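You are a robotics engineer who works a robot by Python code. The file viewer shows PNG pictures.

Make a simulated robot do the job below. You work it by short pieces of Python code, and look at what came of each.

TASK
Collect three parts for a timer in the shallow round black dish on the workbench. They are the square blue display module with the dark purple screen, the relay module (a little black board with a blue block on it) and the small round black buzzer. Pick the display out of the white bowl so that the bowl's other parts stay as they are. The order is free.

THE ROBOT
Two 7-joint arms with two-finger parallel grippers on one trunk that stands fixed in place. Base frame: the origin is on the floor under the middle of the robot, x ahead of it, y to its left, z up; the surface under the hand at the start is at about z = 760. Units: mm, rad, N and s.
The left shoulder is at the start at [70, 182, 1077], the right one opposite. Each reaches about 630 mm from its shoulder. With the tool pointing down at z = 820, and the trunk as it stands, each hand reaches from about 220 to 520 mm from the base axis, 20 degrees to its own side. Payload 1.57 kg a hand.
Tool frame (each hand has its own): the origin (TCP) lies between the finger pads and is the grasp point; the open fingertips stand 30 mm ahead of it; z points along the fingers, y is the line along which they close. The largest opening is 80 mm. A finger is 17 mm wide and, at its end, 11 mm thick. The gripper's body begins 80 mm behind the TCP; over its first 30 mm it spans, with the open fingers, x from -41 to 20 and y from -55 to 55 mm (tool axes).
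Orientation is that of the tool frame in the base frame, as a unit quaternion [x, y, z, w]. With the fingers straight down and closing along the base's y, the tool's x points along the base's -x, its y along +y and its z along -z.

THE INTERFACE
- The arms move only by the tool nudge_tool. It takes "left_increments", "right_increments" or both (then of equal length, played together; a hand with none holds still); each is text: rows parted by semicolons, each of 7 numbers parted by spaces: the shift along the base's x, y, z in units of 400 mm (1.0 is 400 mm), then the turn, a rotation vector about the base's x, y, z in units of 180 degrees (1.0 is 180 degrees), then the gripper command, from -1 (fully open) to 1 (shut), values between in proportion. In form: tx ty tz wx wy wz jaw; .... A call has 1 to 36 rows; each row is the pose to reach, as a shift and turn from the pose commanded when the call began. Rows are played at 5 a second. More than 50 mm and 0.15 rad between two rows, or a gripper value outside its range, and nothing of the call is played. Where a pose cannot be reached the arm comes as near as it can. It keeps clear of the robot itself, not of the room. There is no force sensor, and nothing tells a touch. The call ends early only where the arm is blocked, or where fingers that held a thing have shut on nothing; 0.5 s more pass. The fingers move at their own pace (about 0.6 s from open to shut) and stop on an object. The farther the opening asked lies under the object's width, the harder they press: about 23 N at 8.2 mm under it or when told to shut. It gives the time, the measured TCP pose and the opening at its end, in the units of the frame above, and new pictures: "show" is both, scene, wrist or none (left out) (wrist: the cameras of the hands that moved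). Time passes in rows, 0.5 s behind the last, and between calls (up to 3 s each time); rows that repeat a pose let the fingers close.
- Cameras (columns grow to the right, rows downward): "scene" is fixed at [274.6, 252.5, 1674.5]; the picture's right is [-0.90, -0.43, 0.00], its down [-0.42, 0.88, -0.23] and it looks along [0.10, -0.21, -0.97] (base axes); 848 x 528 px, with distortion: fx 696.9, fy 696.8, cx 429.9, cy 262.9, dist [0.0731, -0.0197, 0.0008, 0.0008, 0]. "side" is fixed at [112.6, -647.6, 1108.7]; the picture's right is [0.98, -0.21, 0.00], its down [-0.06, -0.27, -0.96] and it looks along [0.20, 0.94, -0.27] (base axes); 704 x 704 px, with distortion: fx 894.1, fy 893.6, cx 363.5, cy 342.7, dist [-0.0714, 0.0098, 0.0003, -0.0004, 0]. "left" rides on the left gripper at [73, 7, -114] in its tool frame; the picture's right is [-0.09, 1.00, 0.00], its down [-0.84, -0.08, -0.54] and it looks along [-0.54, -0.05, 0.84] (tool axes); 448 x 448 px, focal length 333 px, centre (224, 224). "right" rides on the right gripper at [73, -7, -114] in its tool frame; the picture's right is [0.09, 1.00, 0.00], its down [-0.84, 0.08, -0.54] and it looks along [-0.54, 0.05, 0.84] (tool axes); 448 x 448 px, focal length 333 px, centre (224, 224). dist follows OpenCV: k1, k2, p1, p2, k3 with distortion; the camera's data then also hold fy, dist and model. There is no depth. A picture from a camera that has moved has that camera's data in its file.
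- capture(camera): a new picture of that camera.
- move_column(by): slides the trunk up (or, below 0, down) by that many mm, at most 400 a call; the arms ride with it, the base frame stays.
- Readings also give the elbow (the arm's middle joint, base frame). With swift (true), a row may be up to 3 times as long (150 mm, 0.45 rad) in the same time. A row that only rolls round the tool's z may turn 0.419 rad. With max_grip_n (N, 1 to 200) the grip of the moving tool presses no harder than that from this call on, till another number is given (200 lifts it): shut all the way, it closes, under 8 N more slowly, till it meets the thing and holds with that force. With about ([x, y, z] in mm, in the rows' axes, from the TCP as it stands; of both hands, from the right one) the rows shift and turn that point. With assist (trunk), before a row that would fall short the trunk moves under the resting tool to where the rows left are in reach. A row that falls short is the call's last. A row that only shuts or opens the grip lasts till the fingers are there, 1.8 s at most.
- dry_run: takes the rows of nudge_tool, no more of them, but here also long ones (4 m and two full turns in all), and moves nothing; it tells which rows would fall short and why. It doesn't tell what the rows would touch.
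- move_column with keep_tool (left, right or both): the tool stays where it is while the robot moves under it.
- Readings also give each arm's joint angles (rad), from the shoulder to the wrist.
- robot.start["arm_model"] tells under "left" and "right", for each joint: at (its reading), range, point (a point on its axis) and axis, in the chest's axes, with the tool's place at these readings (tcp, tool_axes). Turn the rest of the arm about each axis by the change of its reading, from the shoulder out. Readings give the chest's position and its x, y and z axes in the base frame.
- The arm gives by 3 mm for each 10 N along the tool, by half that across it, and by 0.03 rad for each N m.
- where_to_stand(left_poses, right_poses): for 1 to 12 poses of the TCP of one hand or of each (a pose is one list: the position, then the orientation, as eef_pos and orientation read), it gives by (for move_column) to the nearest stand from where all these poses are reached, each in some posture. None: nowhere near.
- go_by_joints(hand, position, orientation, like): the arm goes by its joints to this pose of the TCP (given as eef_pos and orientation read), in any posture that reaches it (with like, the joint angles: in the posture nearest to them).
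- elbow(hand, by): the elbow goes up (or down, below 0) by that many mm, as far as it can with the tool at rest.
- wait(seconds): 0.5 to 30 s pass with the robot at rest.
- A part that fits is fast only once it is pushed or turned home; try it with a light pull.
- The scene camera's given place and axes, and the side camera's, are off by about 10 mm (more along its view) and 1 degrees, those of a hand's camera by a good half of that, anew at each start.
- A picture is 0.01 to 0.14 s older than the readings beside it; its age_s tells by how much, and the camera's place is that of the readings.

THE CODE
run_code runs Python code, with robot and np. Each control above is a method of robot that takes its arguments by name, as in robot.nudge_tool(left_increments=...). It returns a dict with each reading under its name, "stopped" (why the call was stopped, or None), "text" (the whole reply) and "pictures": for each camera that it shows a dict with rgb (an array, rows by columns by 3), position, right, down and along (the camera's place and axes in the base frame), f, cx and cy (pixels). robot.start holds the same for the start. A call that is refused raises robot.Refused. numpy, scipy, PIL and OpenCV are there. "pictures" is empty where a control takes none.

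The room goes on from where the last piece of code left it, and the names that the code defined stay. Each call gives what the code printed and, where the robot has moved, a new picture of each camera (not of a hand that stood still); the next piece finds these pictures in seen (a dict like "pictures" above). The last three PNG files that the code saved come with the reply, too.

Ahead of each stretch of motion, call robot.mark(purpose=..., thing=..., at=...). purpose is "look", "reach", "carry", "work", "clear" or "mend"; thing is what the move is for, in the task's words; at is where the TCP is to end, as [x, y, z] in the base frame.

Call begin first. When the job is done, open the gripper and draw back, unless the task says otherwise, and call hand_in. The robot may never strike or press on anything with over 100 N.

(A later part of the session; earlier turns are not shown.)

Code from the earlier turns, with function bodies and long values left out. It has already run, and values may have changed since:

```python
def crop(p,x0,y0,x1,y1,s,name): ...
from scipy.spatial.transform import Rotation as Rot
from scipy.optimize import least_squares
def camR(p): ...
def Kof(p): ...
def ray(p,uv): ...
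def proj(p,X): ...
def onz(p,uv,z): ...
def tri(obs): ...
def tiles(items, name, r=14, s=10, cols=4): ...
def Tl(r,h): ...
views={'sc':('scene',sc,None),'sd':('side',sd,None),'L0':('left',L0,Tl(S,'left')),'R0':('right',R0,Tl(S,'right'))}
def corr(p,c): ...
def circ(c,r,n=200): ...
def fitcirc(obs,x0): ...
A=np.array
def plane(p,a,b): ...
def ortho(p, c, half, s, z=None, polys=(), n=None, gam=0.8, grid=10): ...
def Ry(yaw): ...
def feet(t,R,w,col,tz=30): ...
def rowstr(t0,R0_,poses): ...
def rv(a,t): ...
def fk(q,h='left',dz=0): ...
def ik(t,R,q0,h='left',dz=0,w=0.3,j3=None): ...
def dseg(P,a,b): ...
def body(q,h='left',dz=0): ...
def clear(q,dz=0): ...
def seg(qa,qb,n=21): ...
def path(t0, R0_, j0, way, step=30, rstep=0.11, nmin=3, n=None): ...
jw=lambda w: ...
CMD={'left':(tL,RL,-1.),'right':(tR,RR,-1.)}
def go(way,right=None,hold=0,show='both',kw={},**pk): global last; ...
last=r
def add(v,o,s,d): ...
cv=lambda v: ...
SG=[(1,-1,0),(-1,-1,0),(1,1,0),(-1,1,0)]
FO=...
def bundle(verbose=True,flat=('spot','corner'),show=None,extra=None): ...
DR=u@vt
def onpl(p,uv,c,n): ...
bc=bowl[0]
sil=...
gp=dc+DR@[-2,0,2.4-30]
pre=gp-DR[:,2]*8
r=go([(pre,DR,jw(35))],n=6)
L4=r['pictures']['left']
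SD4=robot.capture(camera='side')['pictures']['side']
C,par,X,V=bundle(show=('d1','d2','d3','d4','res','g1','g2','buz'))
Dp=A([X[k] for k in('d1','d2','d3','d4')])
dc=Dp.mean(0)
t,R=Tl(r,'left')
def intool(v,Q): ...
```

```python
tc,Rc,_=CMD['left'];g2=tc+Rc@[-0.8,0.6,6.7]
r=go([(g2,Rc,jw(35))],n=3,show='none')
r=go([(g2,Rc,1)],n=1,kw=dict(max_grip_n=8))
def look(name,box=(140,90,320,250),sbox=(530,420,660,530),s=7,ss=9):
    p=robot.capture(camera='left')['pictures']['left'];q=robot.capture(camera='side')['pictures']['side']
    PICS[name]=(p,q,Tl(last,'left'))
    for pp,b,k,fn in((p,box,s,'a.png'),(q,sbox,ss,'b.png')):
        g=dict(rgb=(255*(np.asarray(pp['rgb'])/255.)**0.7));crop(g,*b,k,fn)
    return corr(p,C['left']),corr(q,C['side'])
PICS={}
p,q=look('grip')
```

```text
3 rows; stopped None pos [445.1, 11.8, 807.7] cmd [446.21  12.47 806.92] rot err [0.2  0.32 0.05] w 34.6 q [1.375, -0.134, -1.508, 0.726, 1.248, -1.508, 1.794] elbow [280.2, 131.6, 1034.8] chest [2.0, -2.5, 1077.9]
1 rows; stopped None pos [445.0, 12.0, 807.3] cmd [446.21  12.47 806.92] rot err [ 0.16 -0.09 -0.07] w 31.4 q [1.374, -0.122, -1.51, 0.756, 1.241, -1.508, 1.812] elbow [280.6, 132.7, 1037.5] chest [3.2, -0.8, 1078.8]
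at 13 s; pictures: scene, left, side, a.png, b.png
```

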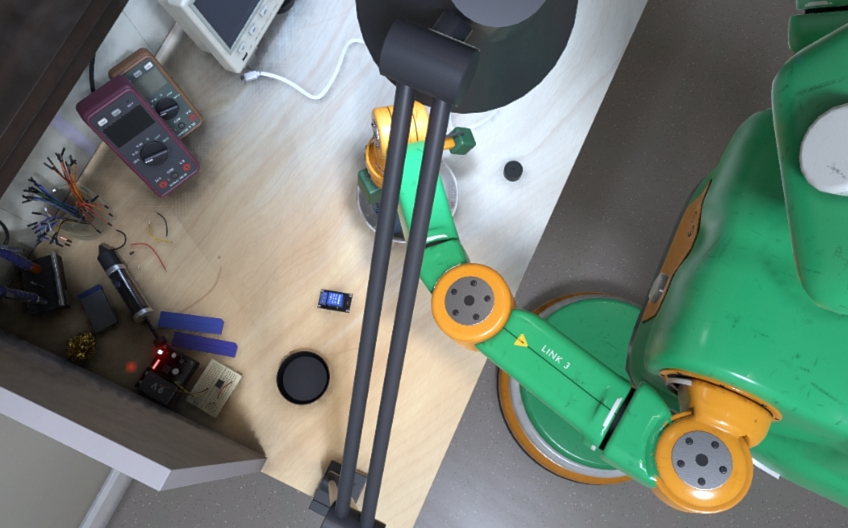

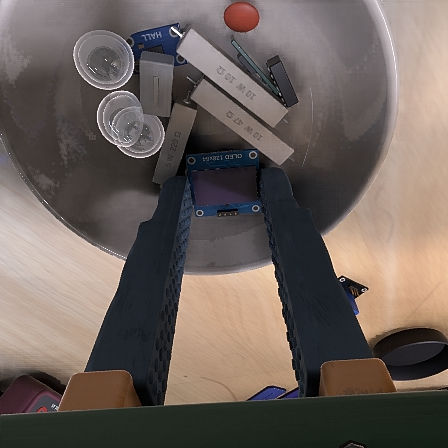

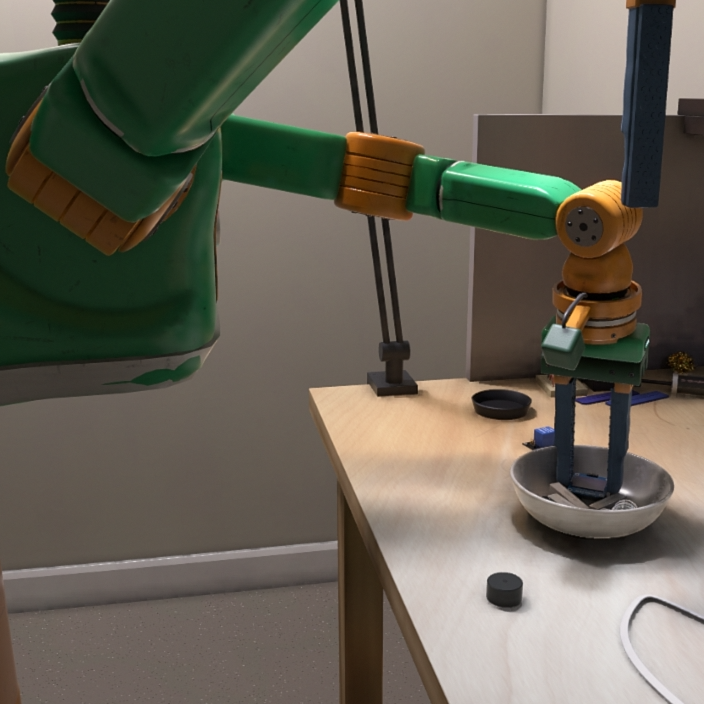

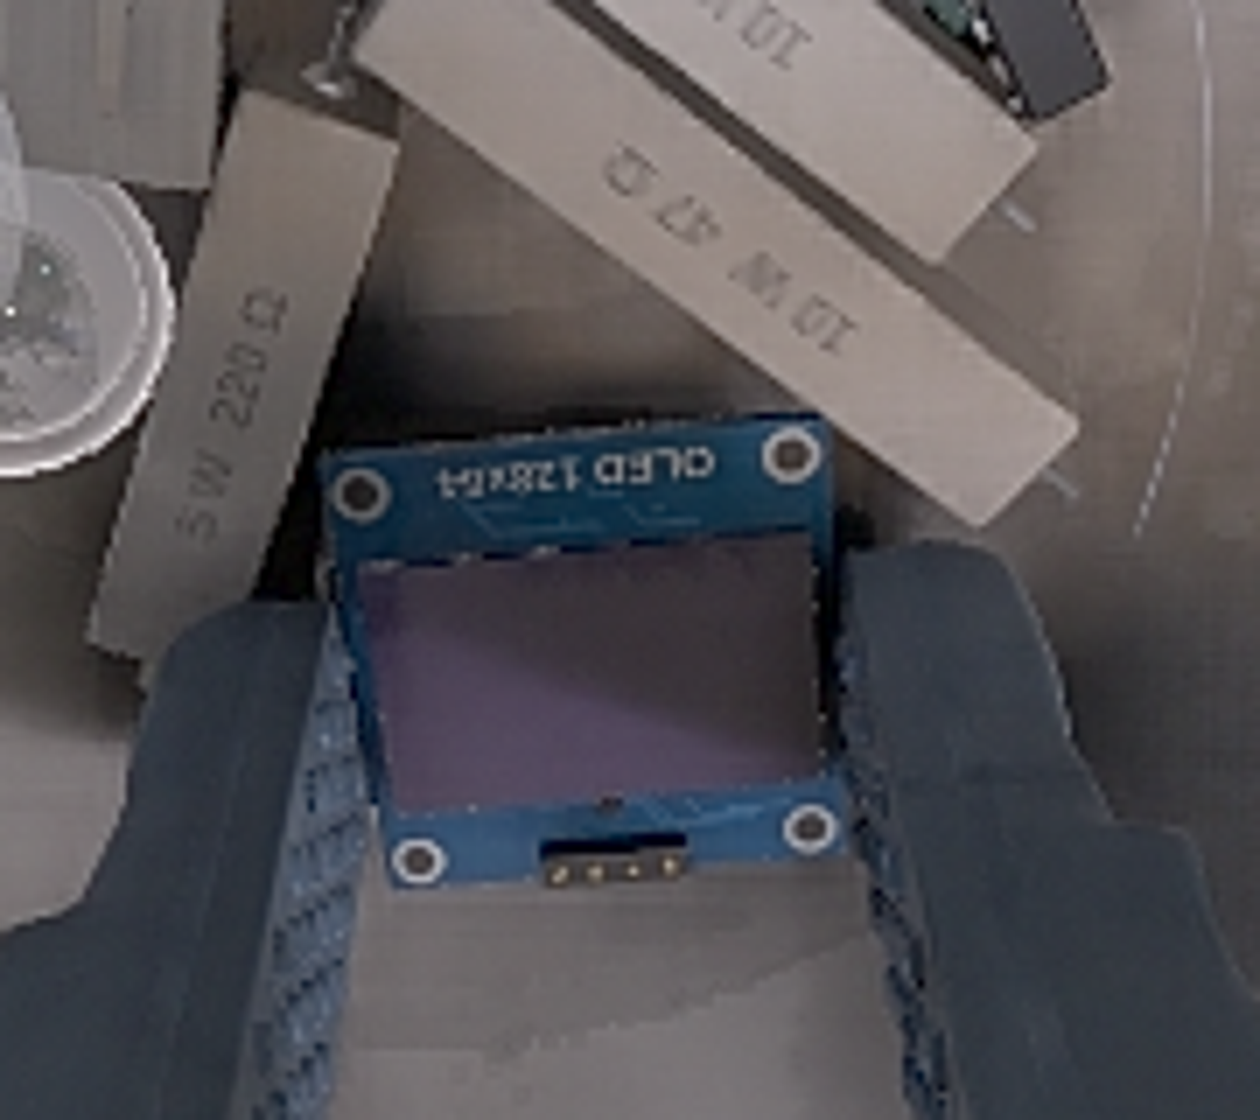

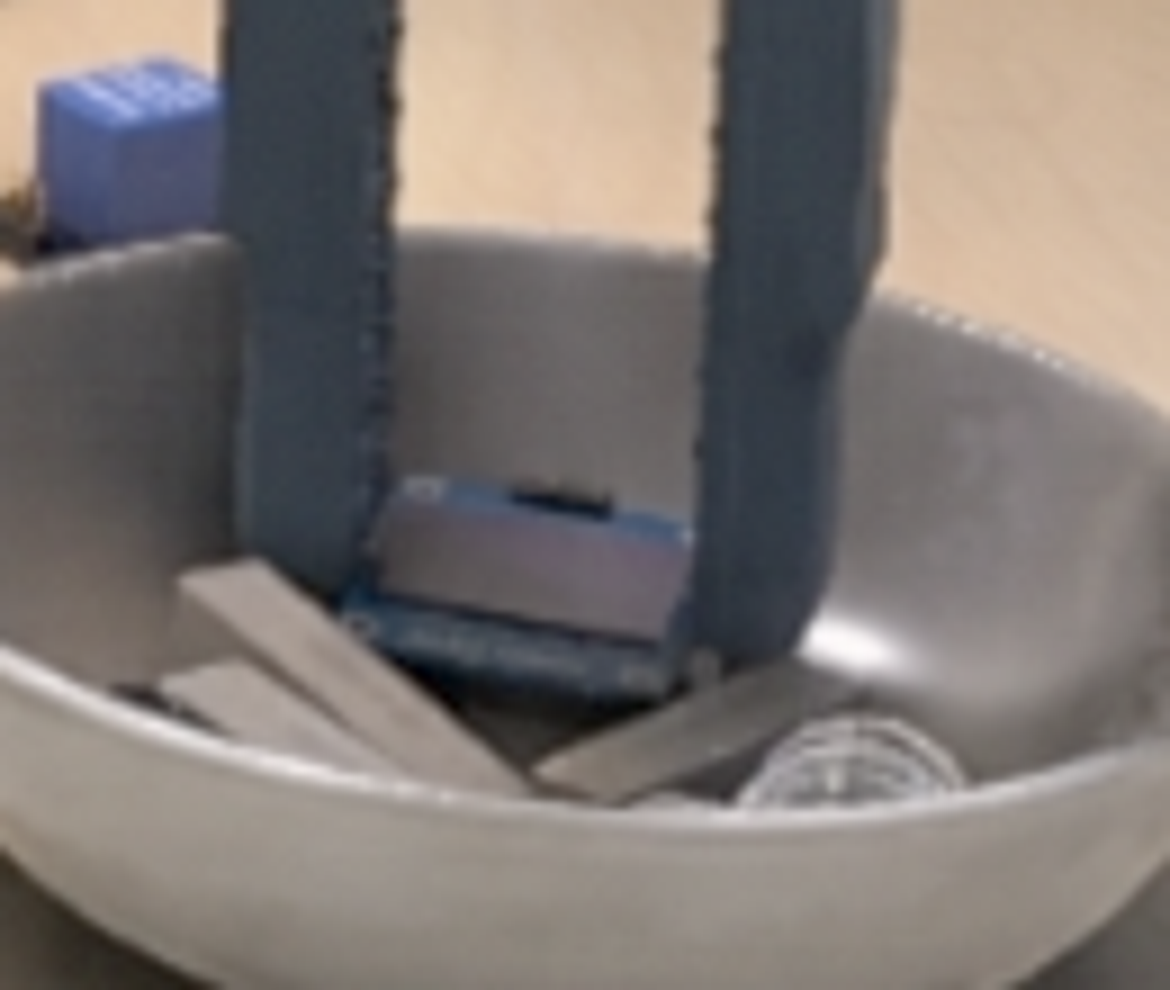

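```python
DM=A([[13.5,13.5,0],[13.5,-13.5,0],[-13.5,-13.5,0],[-13.5,13.5,0]])
def pnp(obs,t0,R0_):
    def f(x):
        R=Rot.from_rotvec(x[3:]).as_matrix()@R0_
        return np.concatenate([(proj(p,x[:3]+M@R.T)-uv).ravel() for p,M,uv in obs])
    s=least_squares(f,np.r_[t0,0,0,0]);return s.x[:3],Rot.from_rotvec(s.x[3:]).as_matrix()@R0_,s.fun.round(1)
t,R=Tl(last,'left')
for obs in([(p,DM,A([140,90])+A([(792,456),(360,493),(419,862),(810,828)])/7)],):
  for ex_ in([],[(q,DM[[0,1,3]],A([530,420])+A([(362,628),(640,679),(423,489)])/9)]):
    a,B,e=pnp(obs+ex_,dc,DR);print(a,(a-t)@R,np.degrees(Rot.from_matrix(R.T@B).as_rotvec()),e)
print(p['position'],corr(seen['left'],C['left'])['position'])
dish=fitcirc([(V['sc'],A([260,130])+A([(58,868),(244,866),(151,774),(150,961)])/3.5),(V['sd'],A([460,370])+A([(47,112),(288,121),(165,77),(170,160)])/4),(V['L0'],A([190,170])+A([(545,250),(690,378),(820,325),(600,350)])/7)],[455,259,772,34]);print('dish',dish)
```

```text
[446.39  13.38 778.57] [ 1.87 -0.05 28.74] [-0.15 -0.34 -0.14] [-0.  -0.1  0.1  0.2 -0.1 -0.1  0.   0.1]
[446.75  13.72 777.84] [ 1.48 -0.13 29.53] [-0.42 -0.77 -0.31] [-0.4 -0.1  0.1  0.2  0.  -0.2 -0.1  0.1 -0.4  0.1 -0.3 -0.   0.  -0.2]
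[388.85 -51.99 905.03] [388.85 -51.99 905.03]
dish (array([452.58, 255.58, 772.74,  33.66]), array([-0.4,  0.2,  0.1, -0. , -0.1, -0.4, -0.7, -0.3, -0. ,  0.2,  1. ,  0.3]))
at 13 s; pictures: none, as the robot has not moved
```

```python
tc,Rc,_=CMD['left']
robot.mark(purpose='carry',thing='display module',at=[453,255,793])
r=go([(tc+[1.5,0,5],Rc,1),(tc+[2,0,16],Rc,1)],n=5,show='none')
p,q=look('lift')
```

```text
5 rows; stopped None pos [446.6, 14.3, 821.7] cmd [448.21  12.47 822.92] rot err [ 0.16 -0.09 -0.07] w 31.4 q [1.407, -0.119, -1.489, 0.764, 1.253, -1.543, 1.806] elbow [282.1, 134.6, 1043.2] chest [3.5, -0.8, 1078.8]
at 14 s; pictures: scene, left, side, a.png, b.png
```

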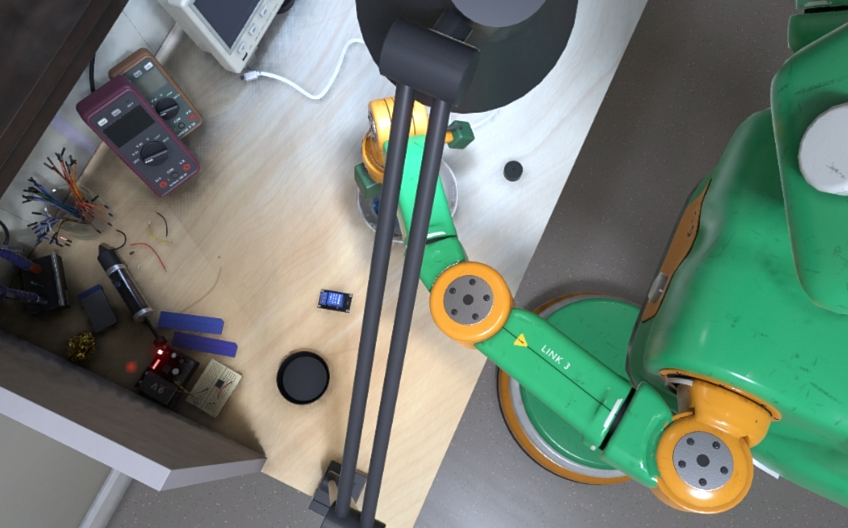

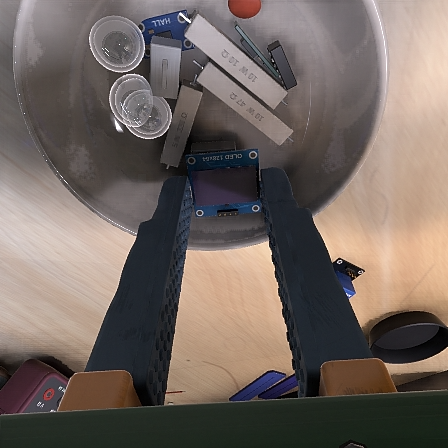

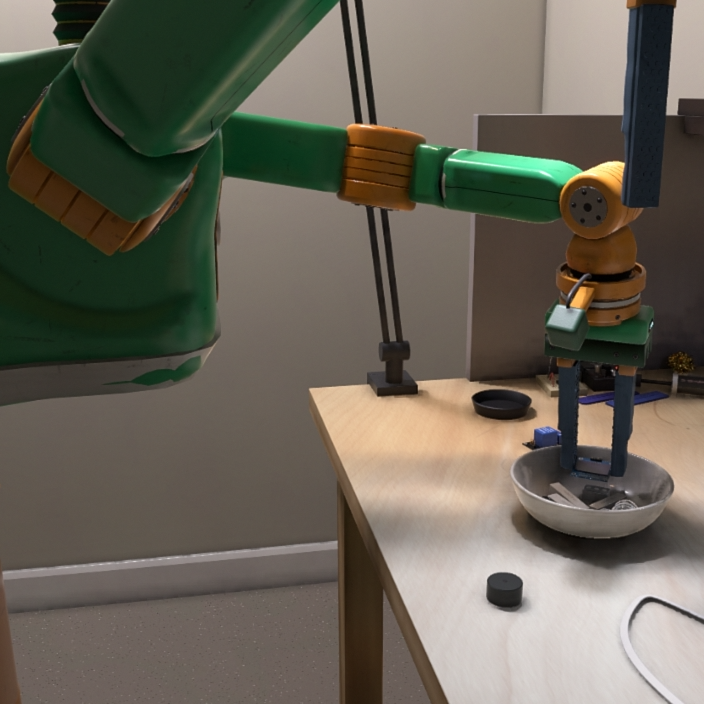

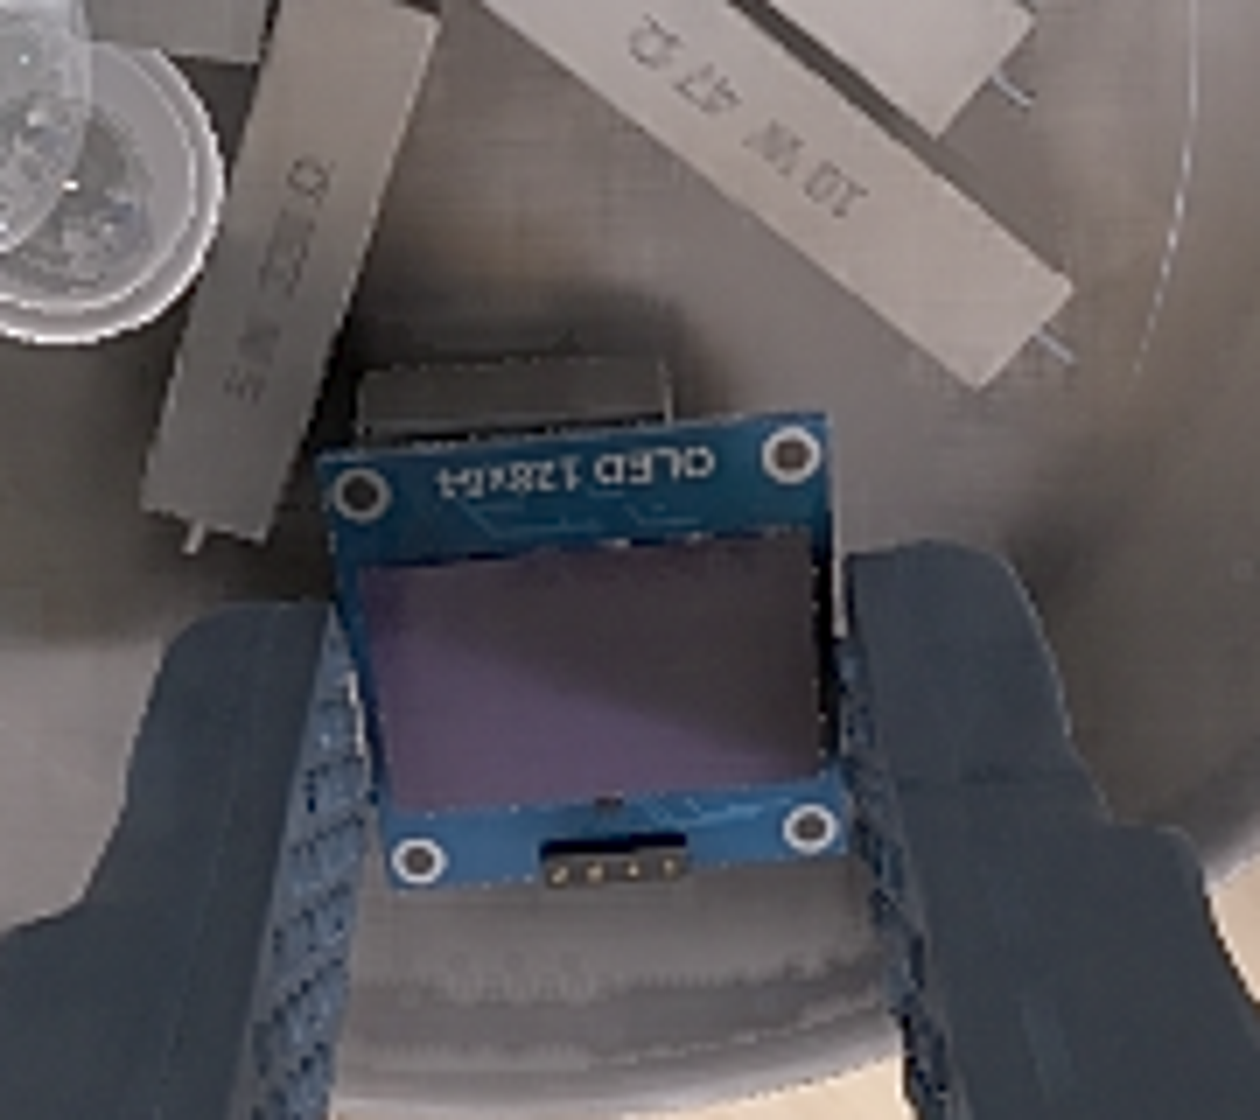

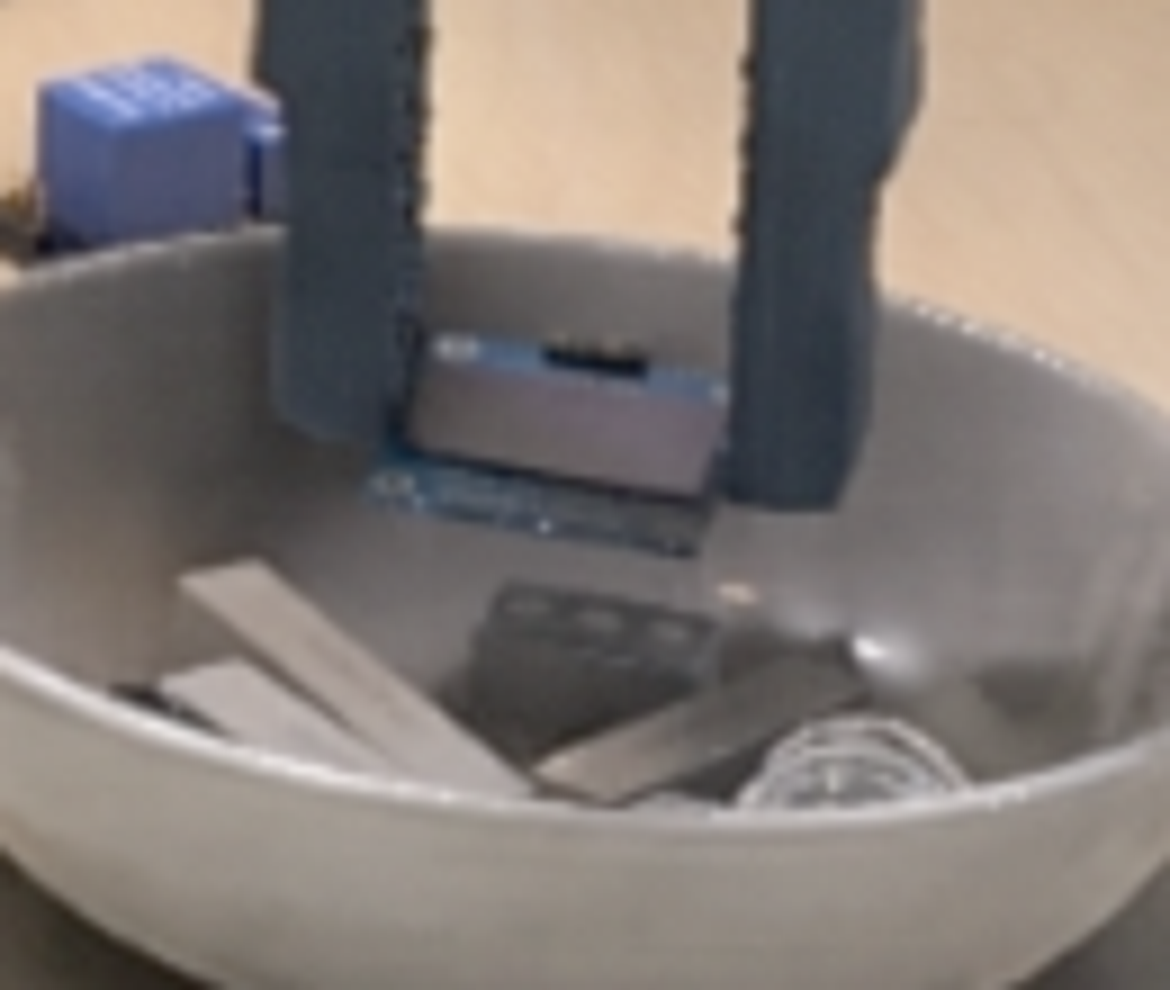

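```python
dcen=dish[0][:2]
r=go([([448,22,852],Rot.from_rotvec(0.7*Rot.from_matrix(DR@Ry(40).T).as_rotvec()).as_matrix()@Ry(40),1),([450,90,862],Ry(45),1),([453,225,848],Ry(40),1),([dcen[0]+1.5,dcen[1]+1.3,818],Ry(40),1)],step=22,show='none')
p,q=look('dish',box=(130,90,320,260),sbox=(450,350,560,440),ss=11)
print(proj(p,[dish[0][:3]]))
```

```text
17 rows; stopped None pos [453.9, 254.9, 817.2] cmd [454.08 256.88 818.  ] rot err [0.07 0.15 0.24] w 31.4 q [1.361, 0.649, -1.386, 0.972, 1.4, -1.522, 1.012] elbow [254.7, 299.3, 1043.2] chest [3.4, 0.0, 1076.6]
[[227.64 173.11]]
at 19 s; pictures: scene, left, side, a.png, b.png
```

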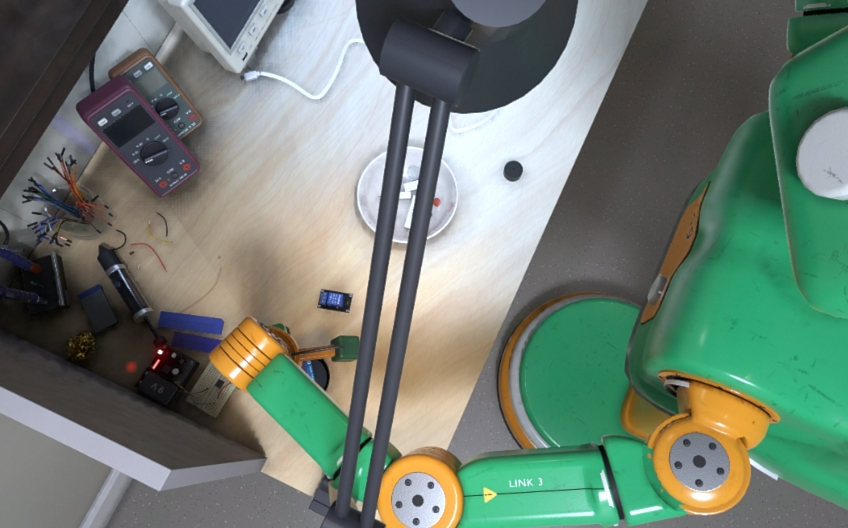

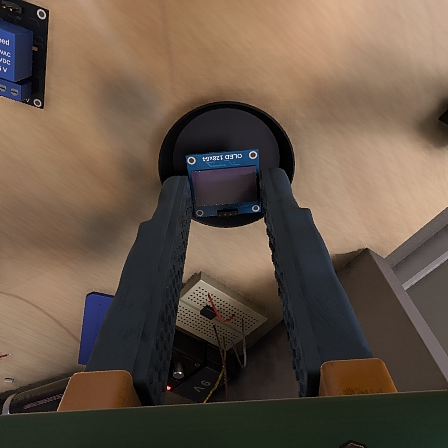

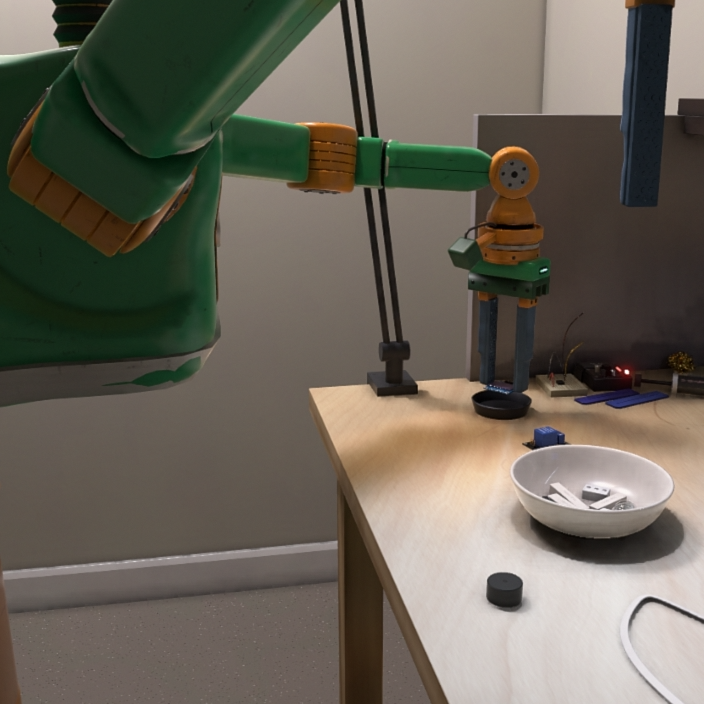

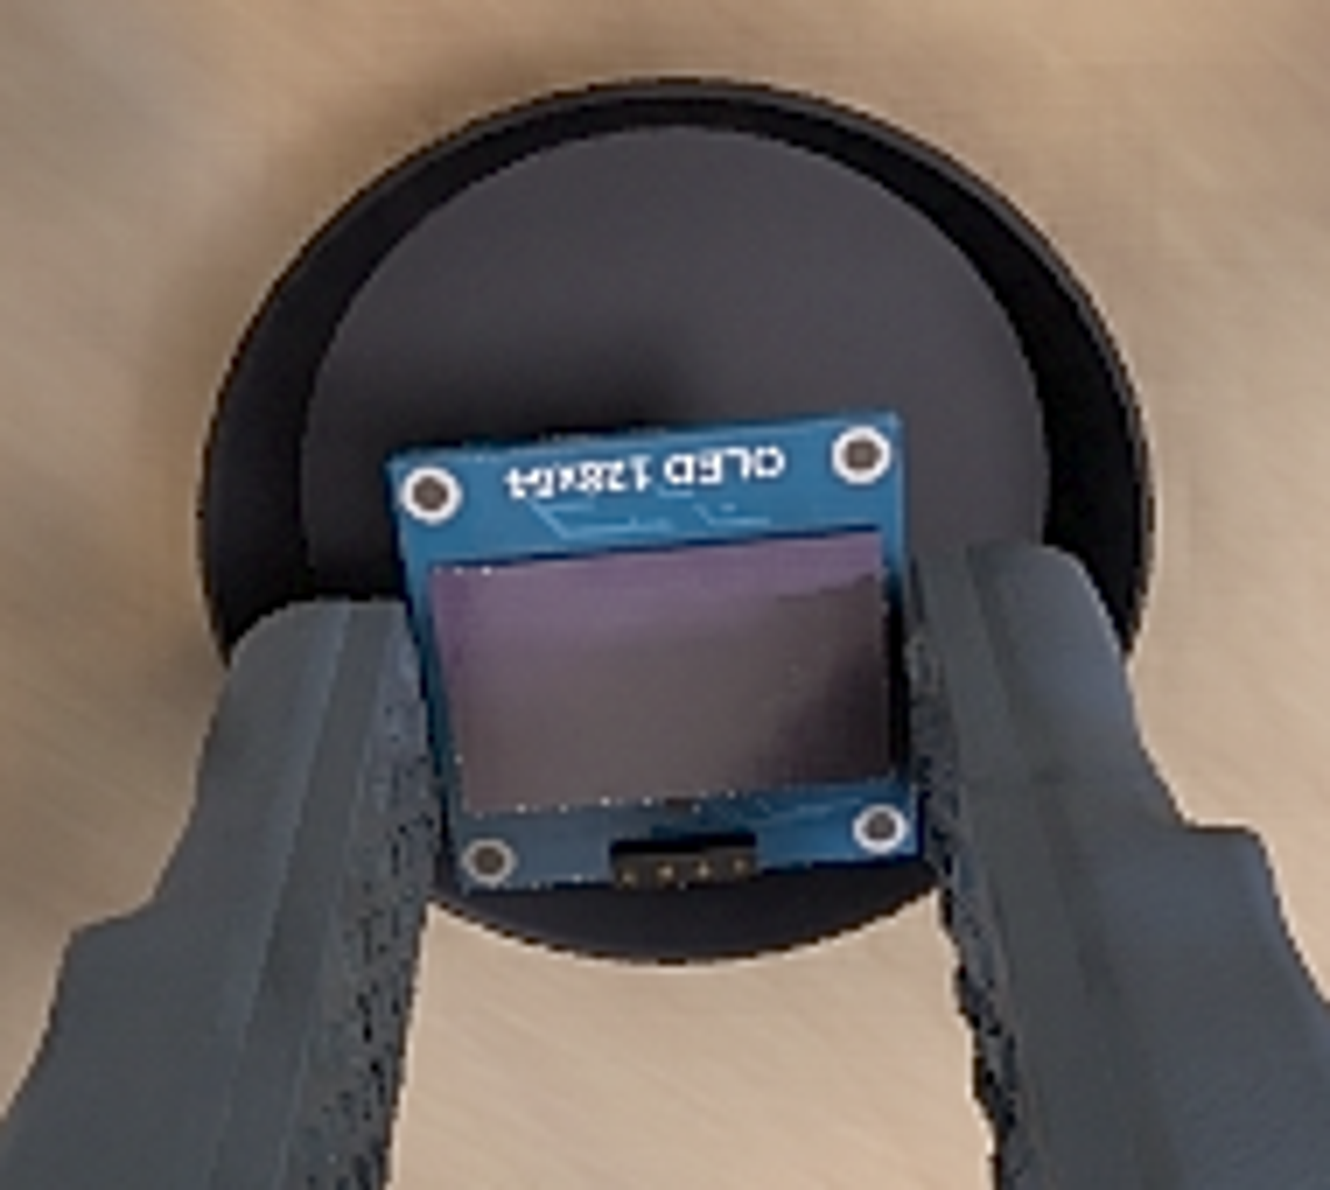

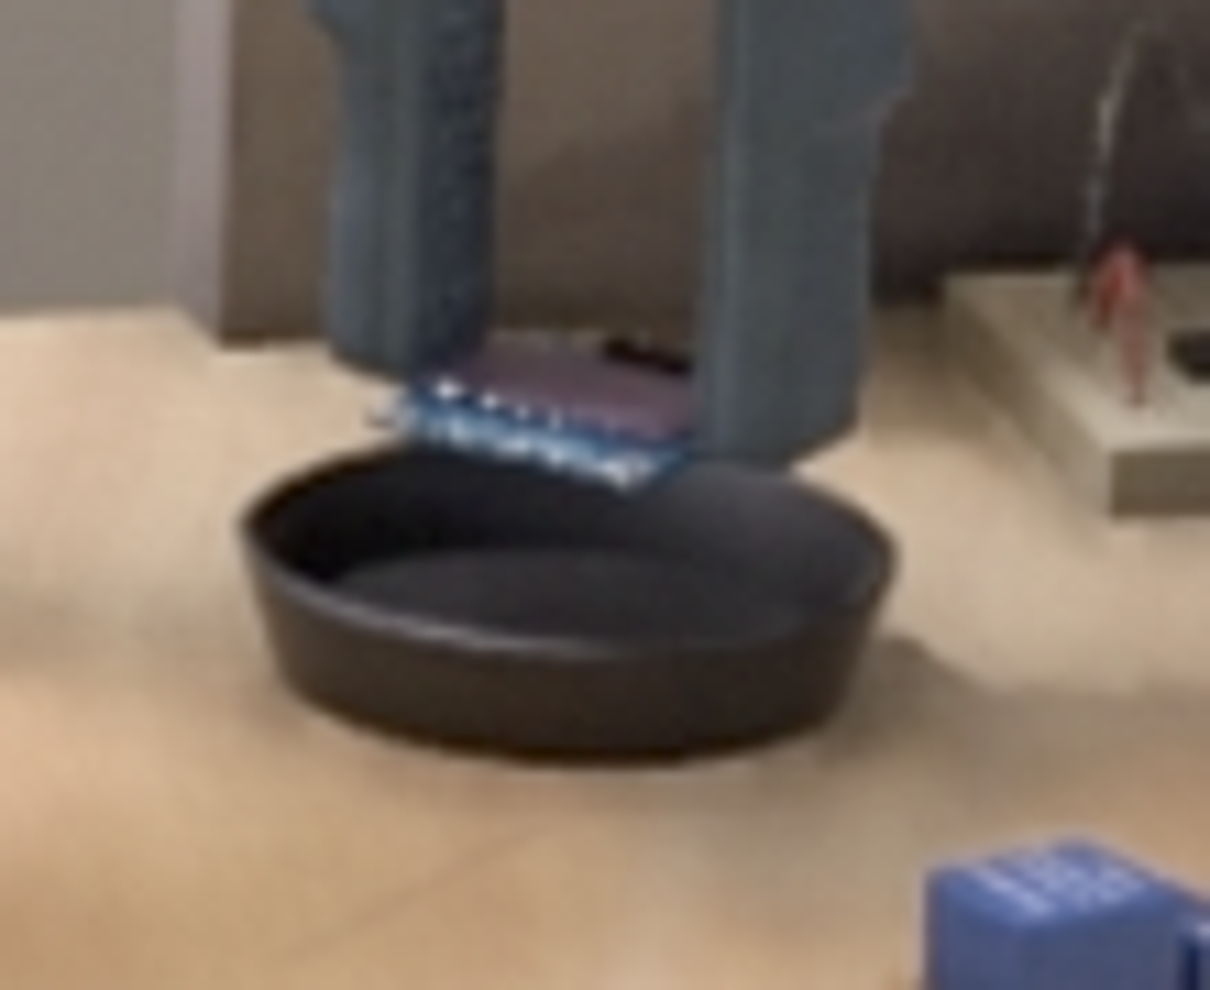

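```python
def atpose(p,Tread,Tnew):
    (t,R),(t2,R2)=Tread,Tnew;q=dict(p);M=R2@R.T
    q['position']=t2+M@(p['position']-t);q['right'],q['down'],q['along']=(M@camR(p)).T;return q
pc=atpose(p,Tl(last,'left'),CMD['left'][:2])
rimL=A([130,90])+A([(675,76),(197,530),(1156,530),(670,966),(300,235),(1050,240),(480,918),(880,916)])/7
rimS=A([450,350])+A([(238,528),(899,552),(800,470),(330,455)])/11
rimC=A([260,130])+A([(58,868),(244,866),(151,774),(150,961)])/3.5
flL=A([130,90])+A([(675,126),(302,480),(1050,470),(400,247),(950,240)])/7
flS=A([450,350])+A([(550,548),(400,563),(700,565)])/11
for cam in(p,pc):
    print('rim',fitcirc([(cam,rimL),(V['sd'],rimS),(V['sc'],rimC)],dish[0]))
    print('floor',fitcirc([(cam,flL),(V['sd'],flS),(V['sc'],A([260,130])+A([(80,872),(229,872),(154,794),(154,947)])/3.5)],[452.6,255.6,761,28]))
    print(proj(cam,[X['rh2'],X['rh3']]))
print('foot',[np.linalg.norm(onz(V['sd'],A([450,350])+A(u)/11,759.1)[:2]-dcen) for u in[(580,764),(400,738),(750,743)]])
crop(p,0,0,70,120,9,'a.png')
```

```text
rim (array([451.81, 254.33, 773.48,  33.97]), array([ 0.2,  0.1, -0.3, -0.4, -0.9,  0. ,  1. ,  0.4,  0.3, -0. , -0.7, -0.3, -1. ,  1.3,  0.9, -0.5]))
floor (array([452.28, 254.95, 762.3 ,  28.28]), array([-0.9,  0.1,  0.4, -0.1, -0.1, -0.2,  0.1, -0.4, -0.5,  1.8,  0.9, -0.3]))
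[[ 43.4   16.36]
 [ 39.61 104.37]]
rim (array([452.3 , 256.25, 773.66,  34.05]), array([ 0.4,  0.2, -0.6, -0.7, -0.6, -0.2,  0.7,  0.1,  0.5, -0.1, -0.1,  0.4,  0.1,  0.4, -0.1,  0.8]))
floor (array([452.57, 256.68, 762.06,  28.14]), array([-0.4, -0.2, -0.4,  0.3, -0.1,  0. ,  0.4, -0.2,  0.2,  1. , -0.2,  0.7]))
[[ 39.65  13.41]
 [ 36.75 101.76]]
foot [np.float64(27.63868534847324), np.float64(27.88045025606772), np.float64(26.942564798016924)]
at 19 s; pictures: a.png
```

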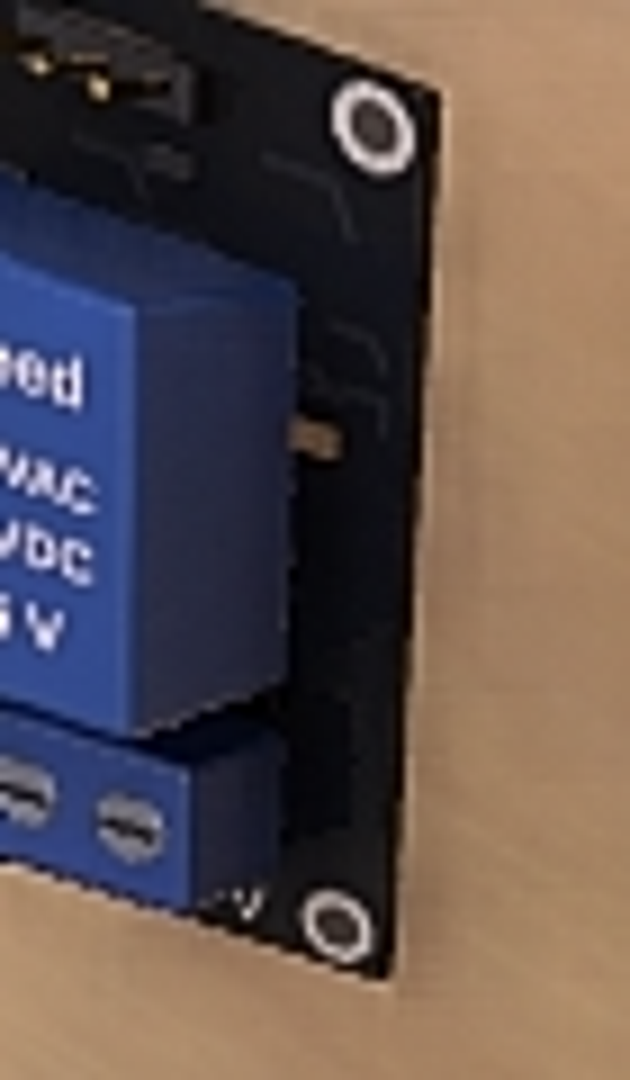

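```python
dcen=A([452.4,256.3])
tp=[dcen[0]+0.9,dcen[1]+0.8,794]
robot.mark(purpose='carry',thing='display module',at=tp)
r=go([(tp,Ry(40),1)],n=5,show='none')
robot.mark(purpose='clear',thing='display module',at=[tp[0],tp[1],825])
r=go([(tp,Ry(40),jw(35.5))],n=1,show='none')
p,q=look('rel',box=(130,90,320,260),sbox=(450,350,560,440),ss=11)
```

```text
5 rows; stopped None pos [453.7, 256.6, 795.3] cmd [453.3 257.1 794. ] rot err [0.11 0.04 0.24] w 31.4 q [1.344, 0.646, -1.468, 0.955, 1.44, -1.436, 1.011] elbow [252.9, 296.5, 1034.0] chest [1.9, -1.4, 1076.5]
1 rows; stopped None pos [453.6, 256.7, 794.8] cmd [453.3 257.1 794. ] rot err [0.11 0.04 0.24] w 32.5 q [1.342, 0.644, -1.468, 0.951, 1.44, -1.435, 1.009] elbow [253.5, 294.5, 1036.1] chest [1.6, -1.6, 1076.4]
at 21 s; pictures: scene, left, side, a.png, b.png
```

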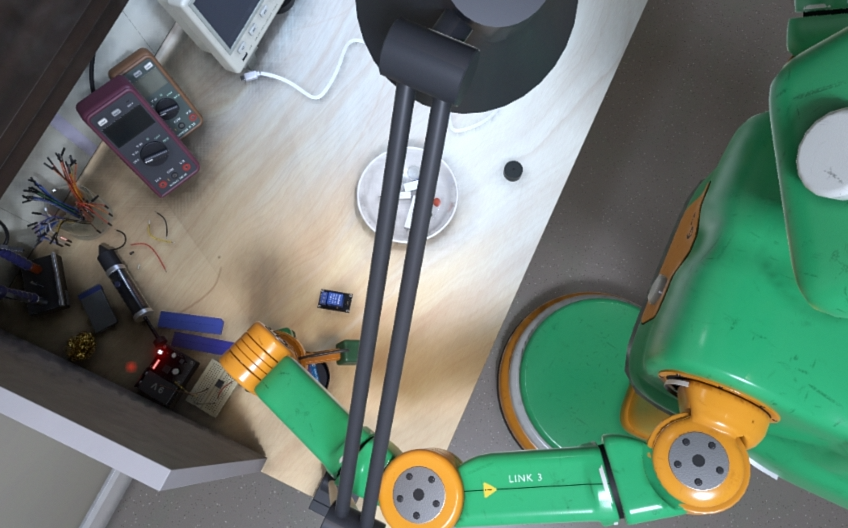

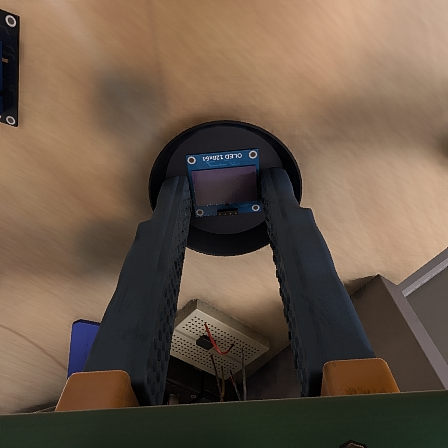

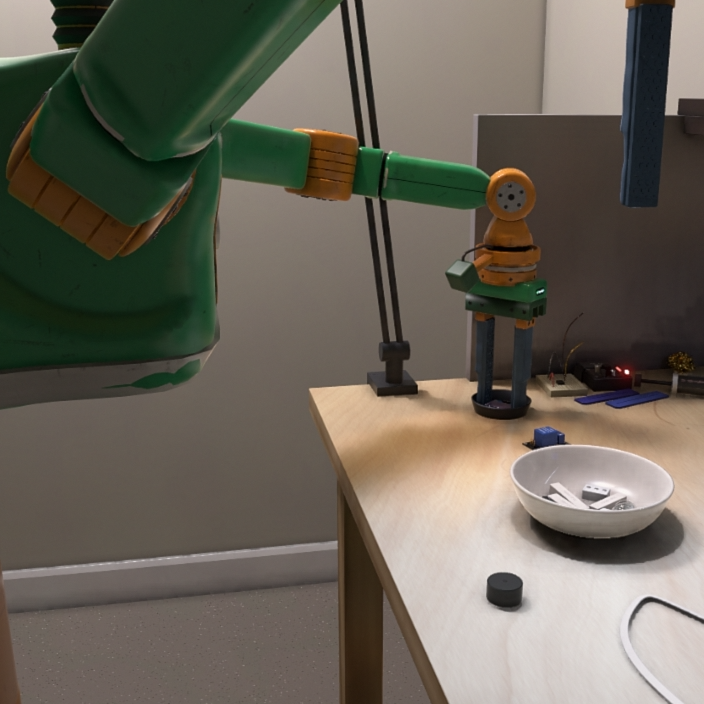

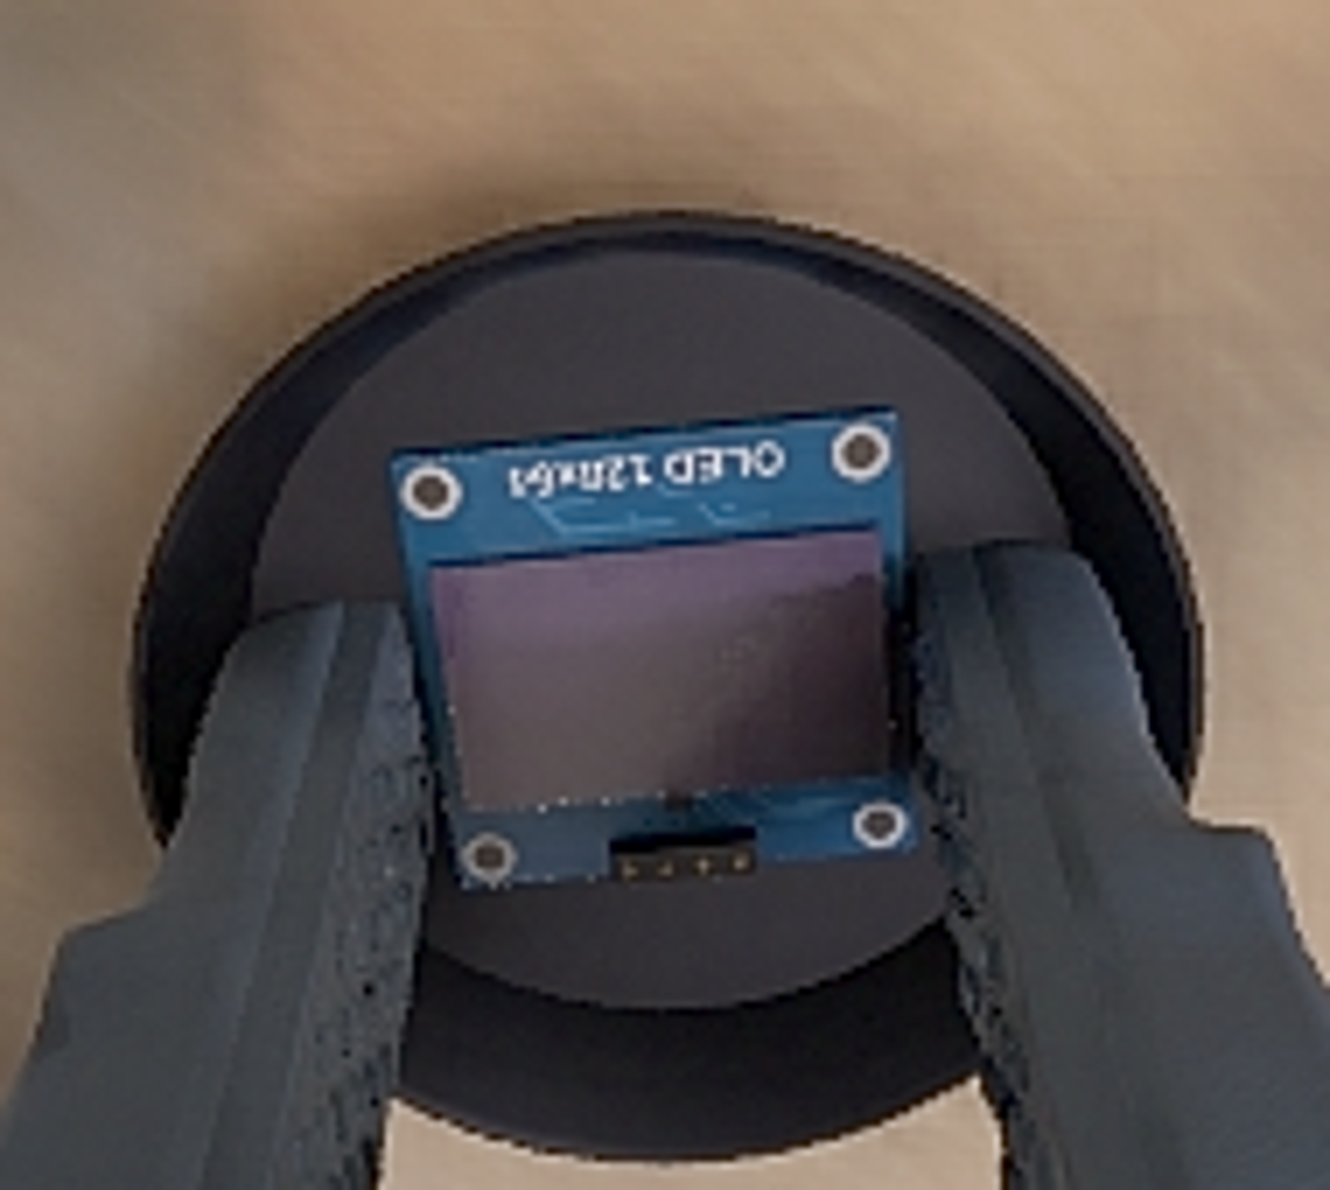

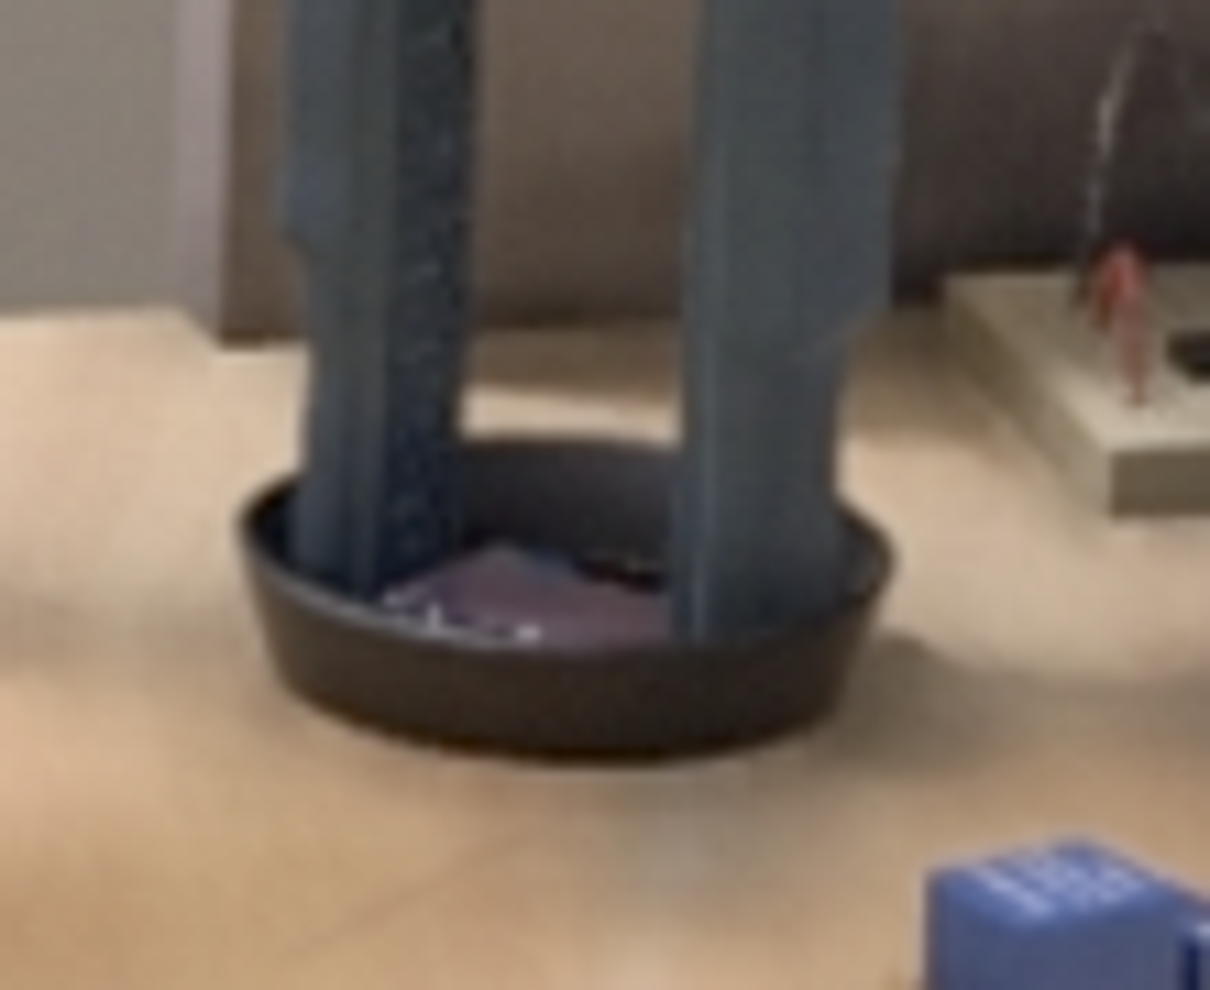

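```python
def rows(ps,show='none',**kw):
    global last
    t0,R_,j0=CMD['left'];last=robot.nudge_tool(left_increments=rowstr(t0,R_,ps),show=show,**kw);CMD['left']=(A(ps[-1][0],float),ps[-1][1],ps[-1][2])
    print('stopped',last['stopped'],'pos',last['left_eef_pos'],'w',last['left_grip_width']);return last
tp=A(tp)
r=rows([(tp,Ry(40),jw(32.4)),(tp+[0,0,1],Ry(40),jw(32.4)),(tp+[0,0,3.5],Ry(40),jw(32.4)),(tp+[0,0,6],Ry(40),jw(32.4))])
p,q=look('rel2',box=(130,90,320,260),sbox=(450,350,560,440),ss=11)
```

```text
stopped None pos [451.9, 257.2, 798.9] w 32.3
at 22 s; pictures: scene, left, side, a.png, b.png
```

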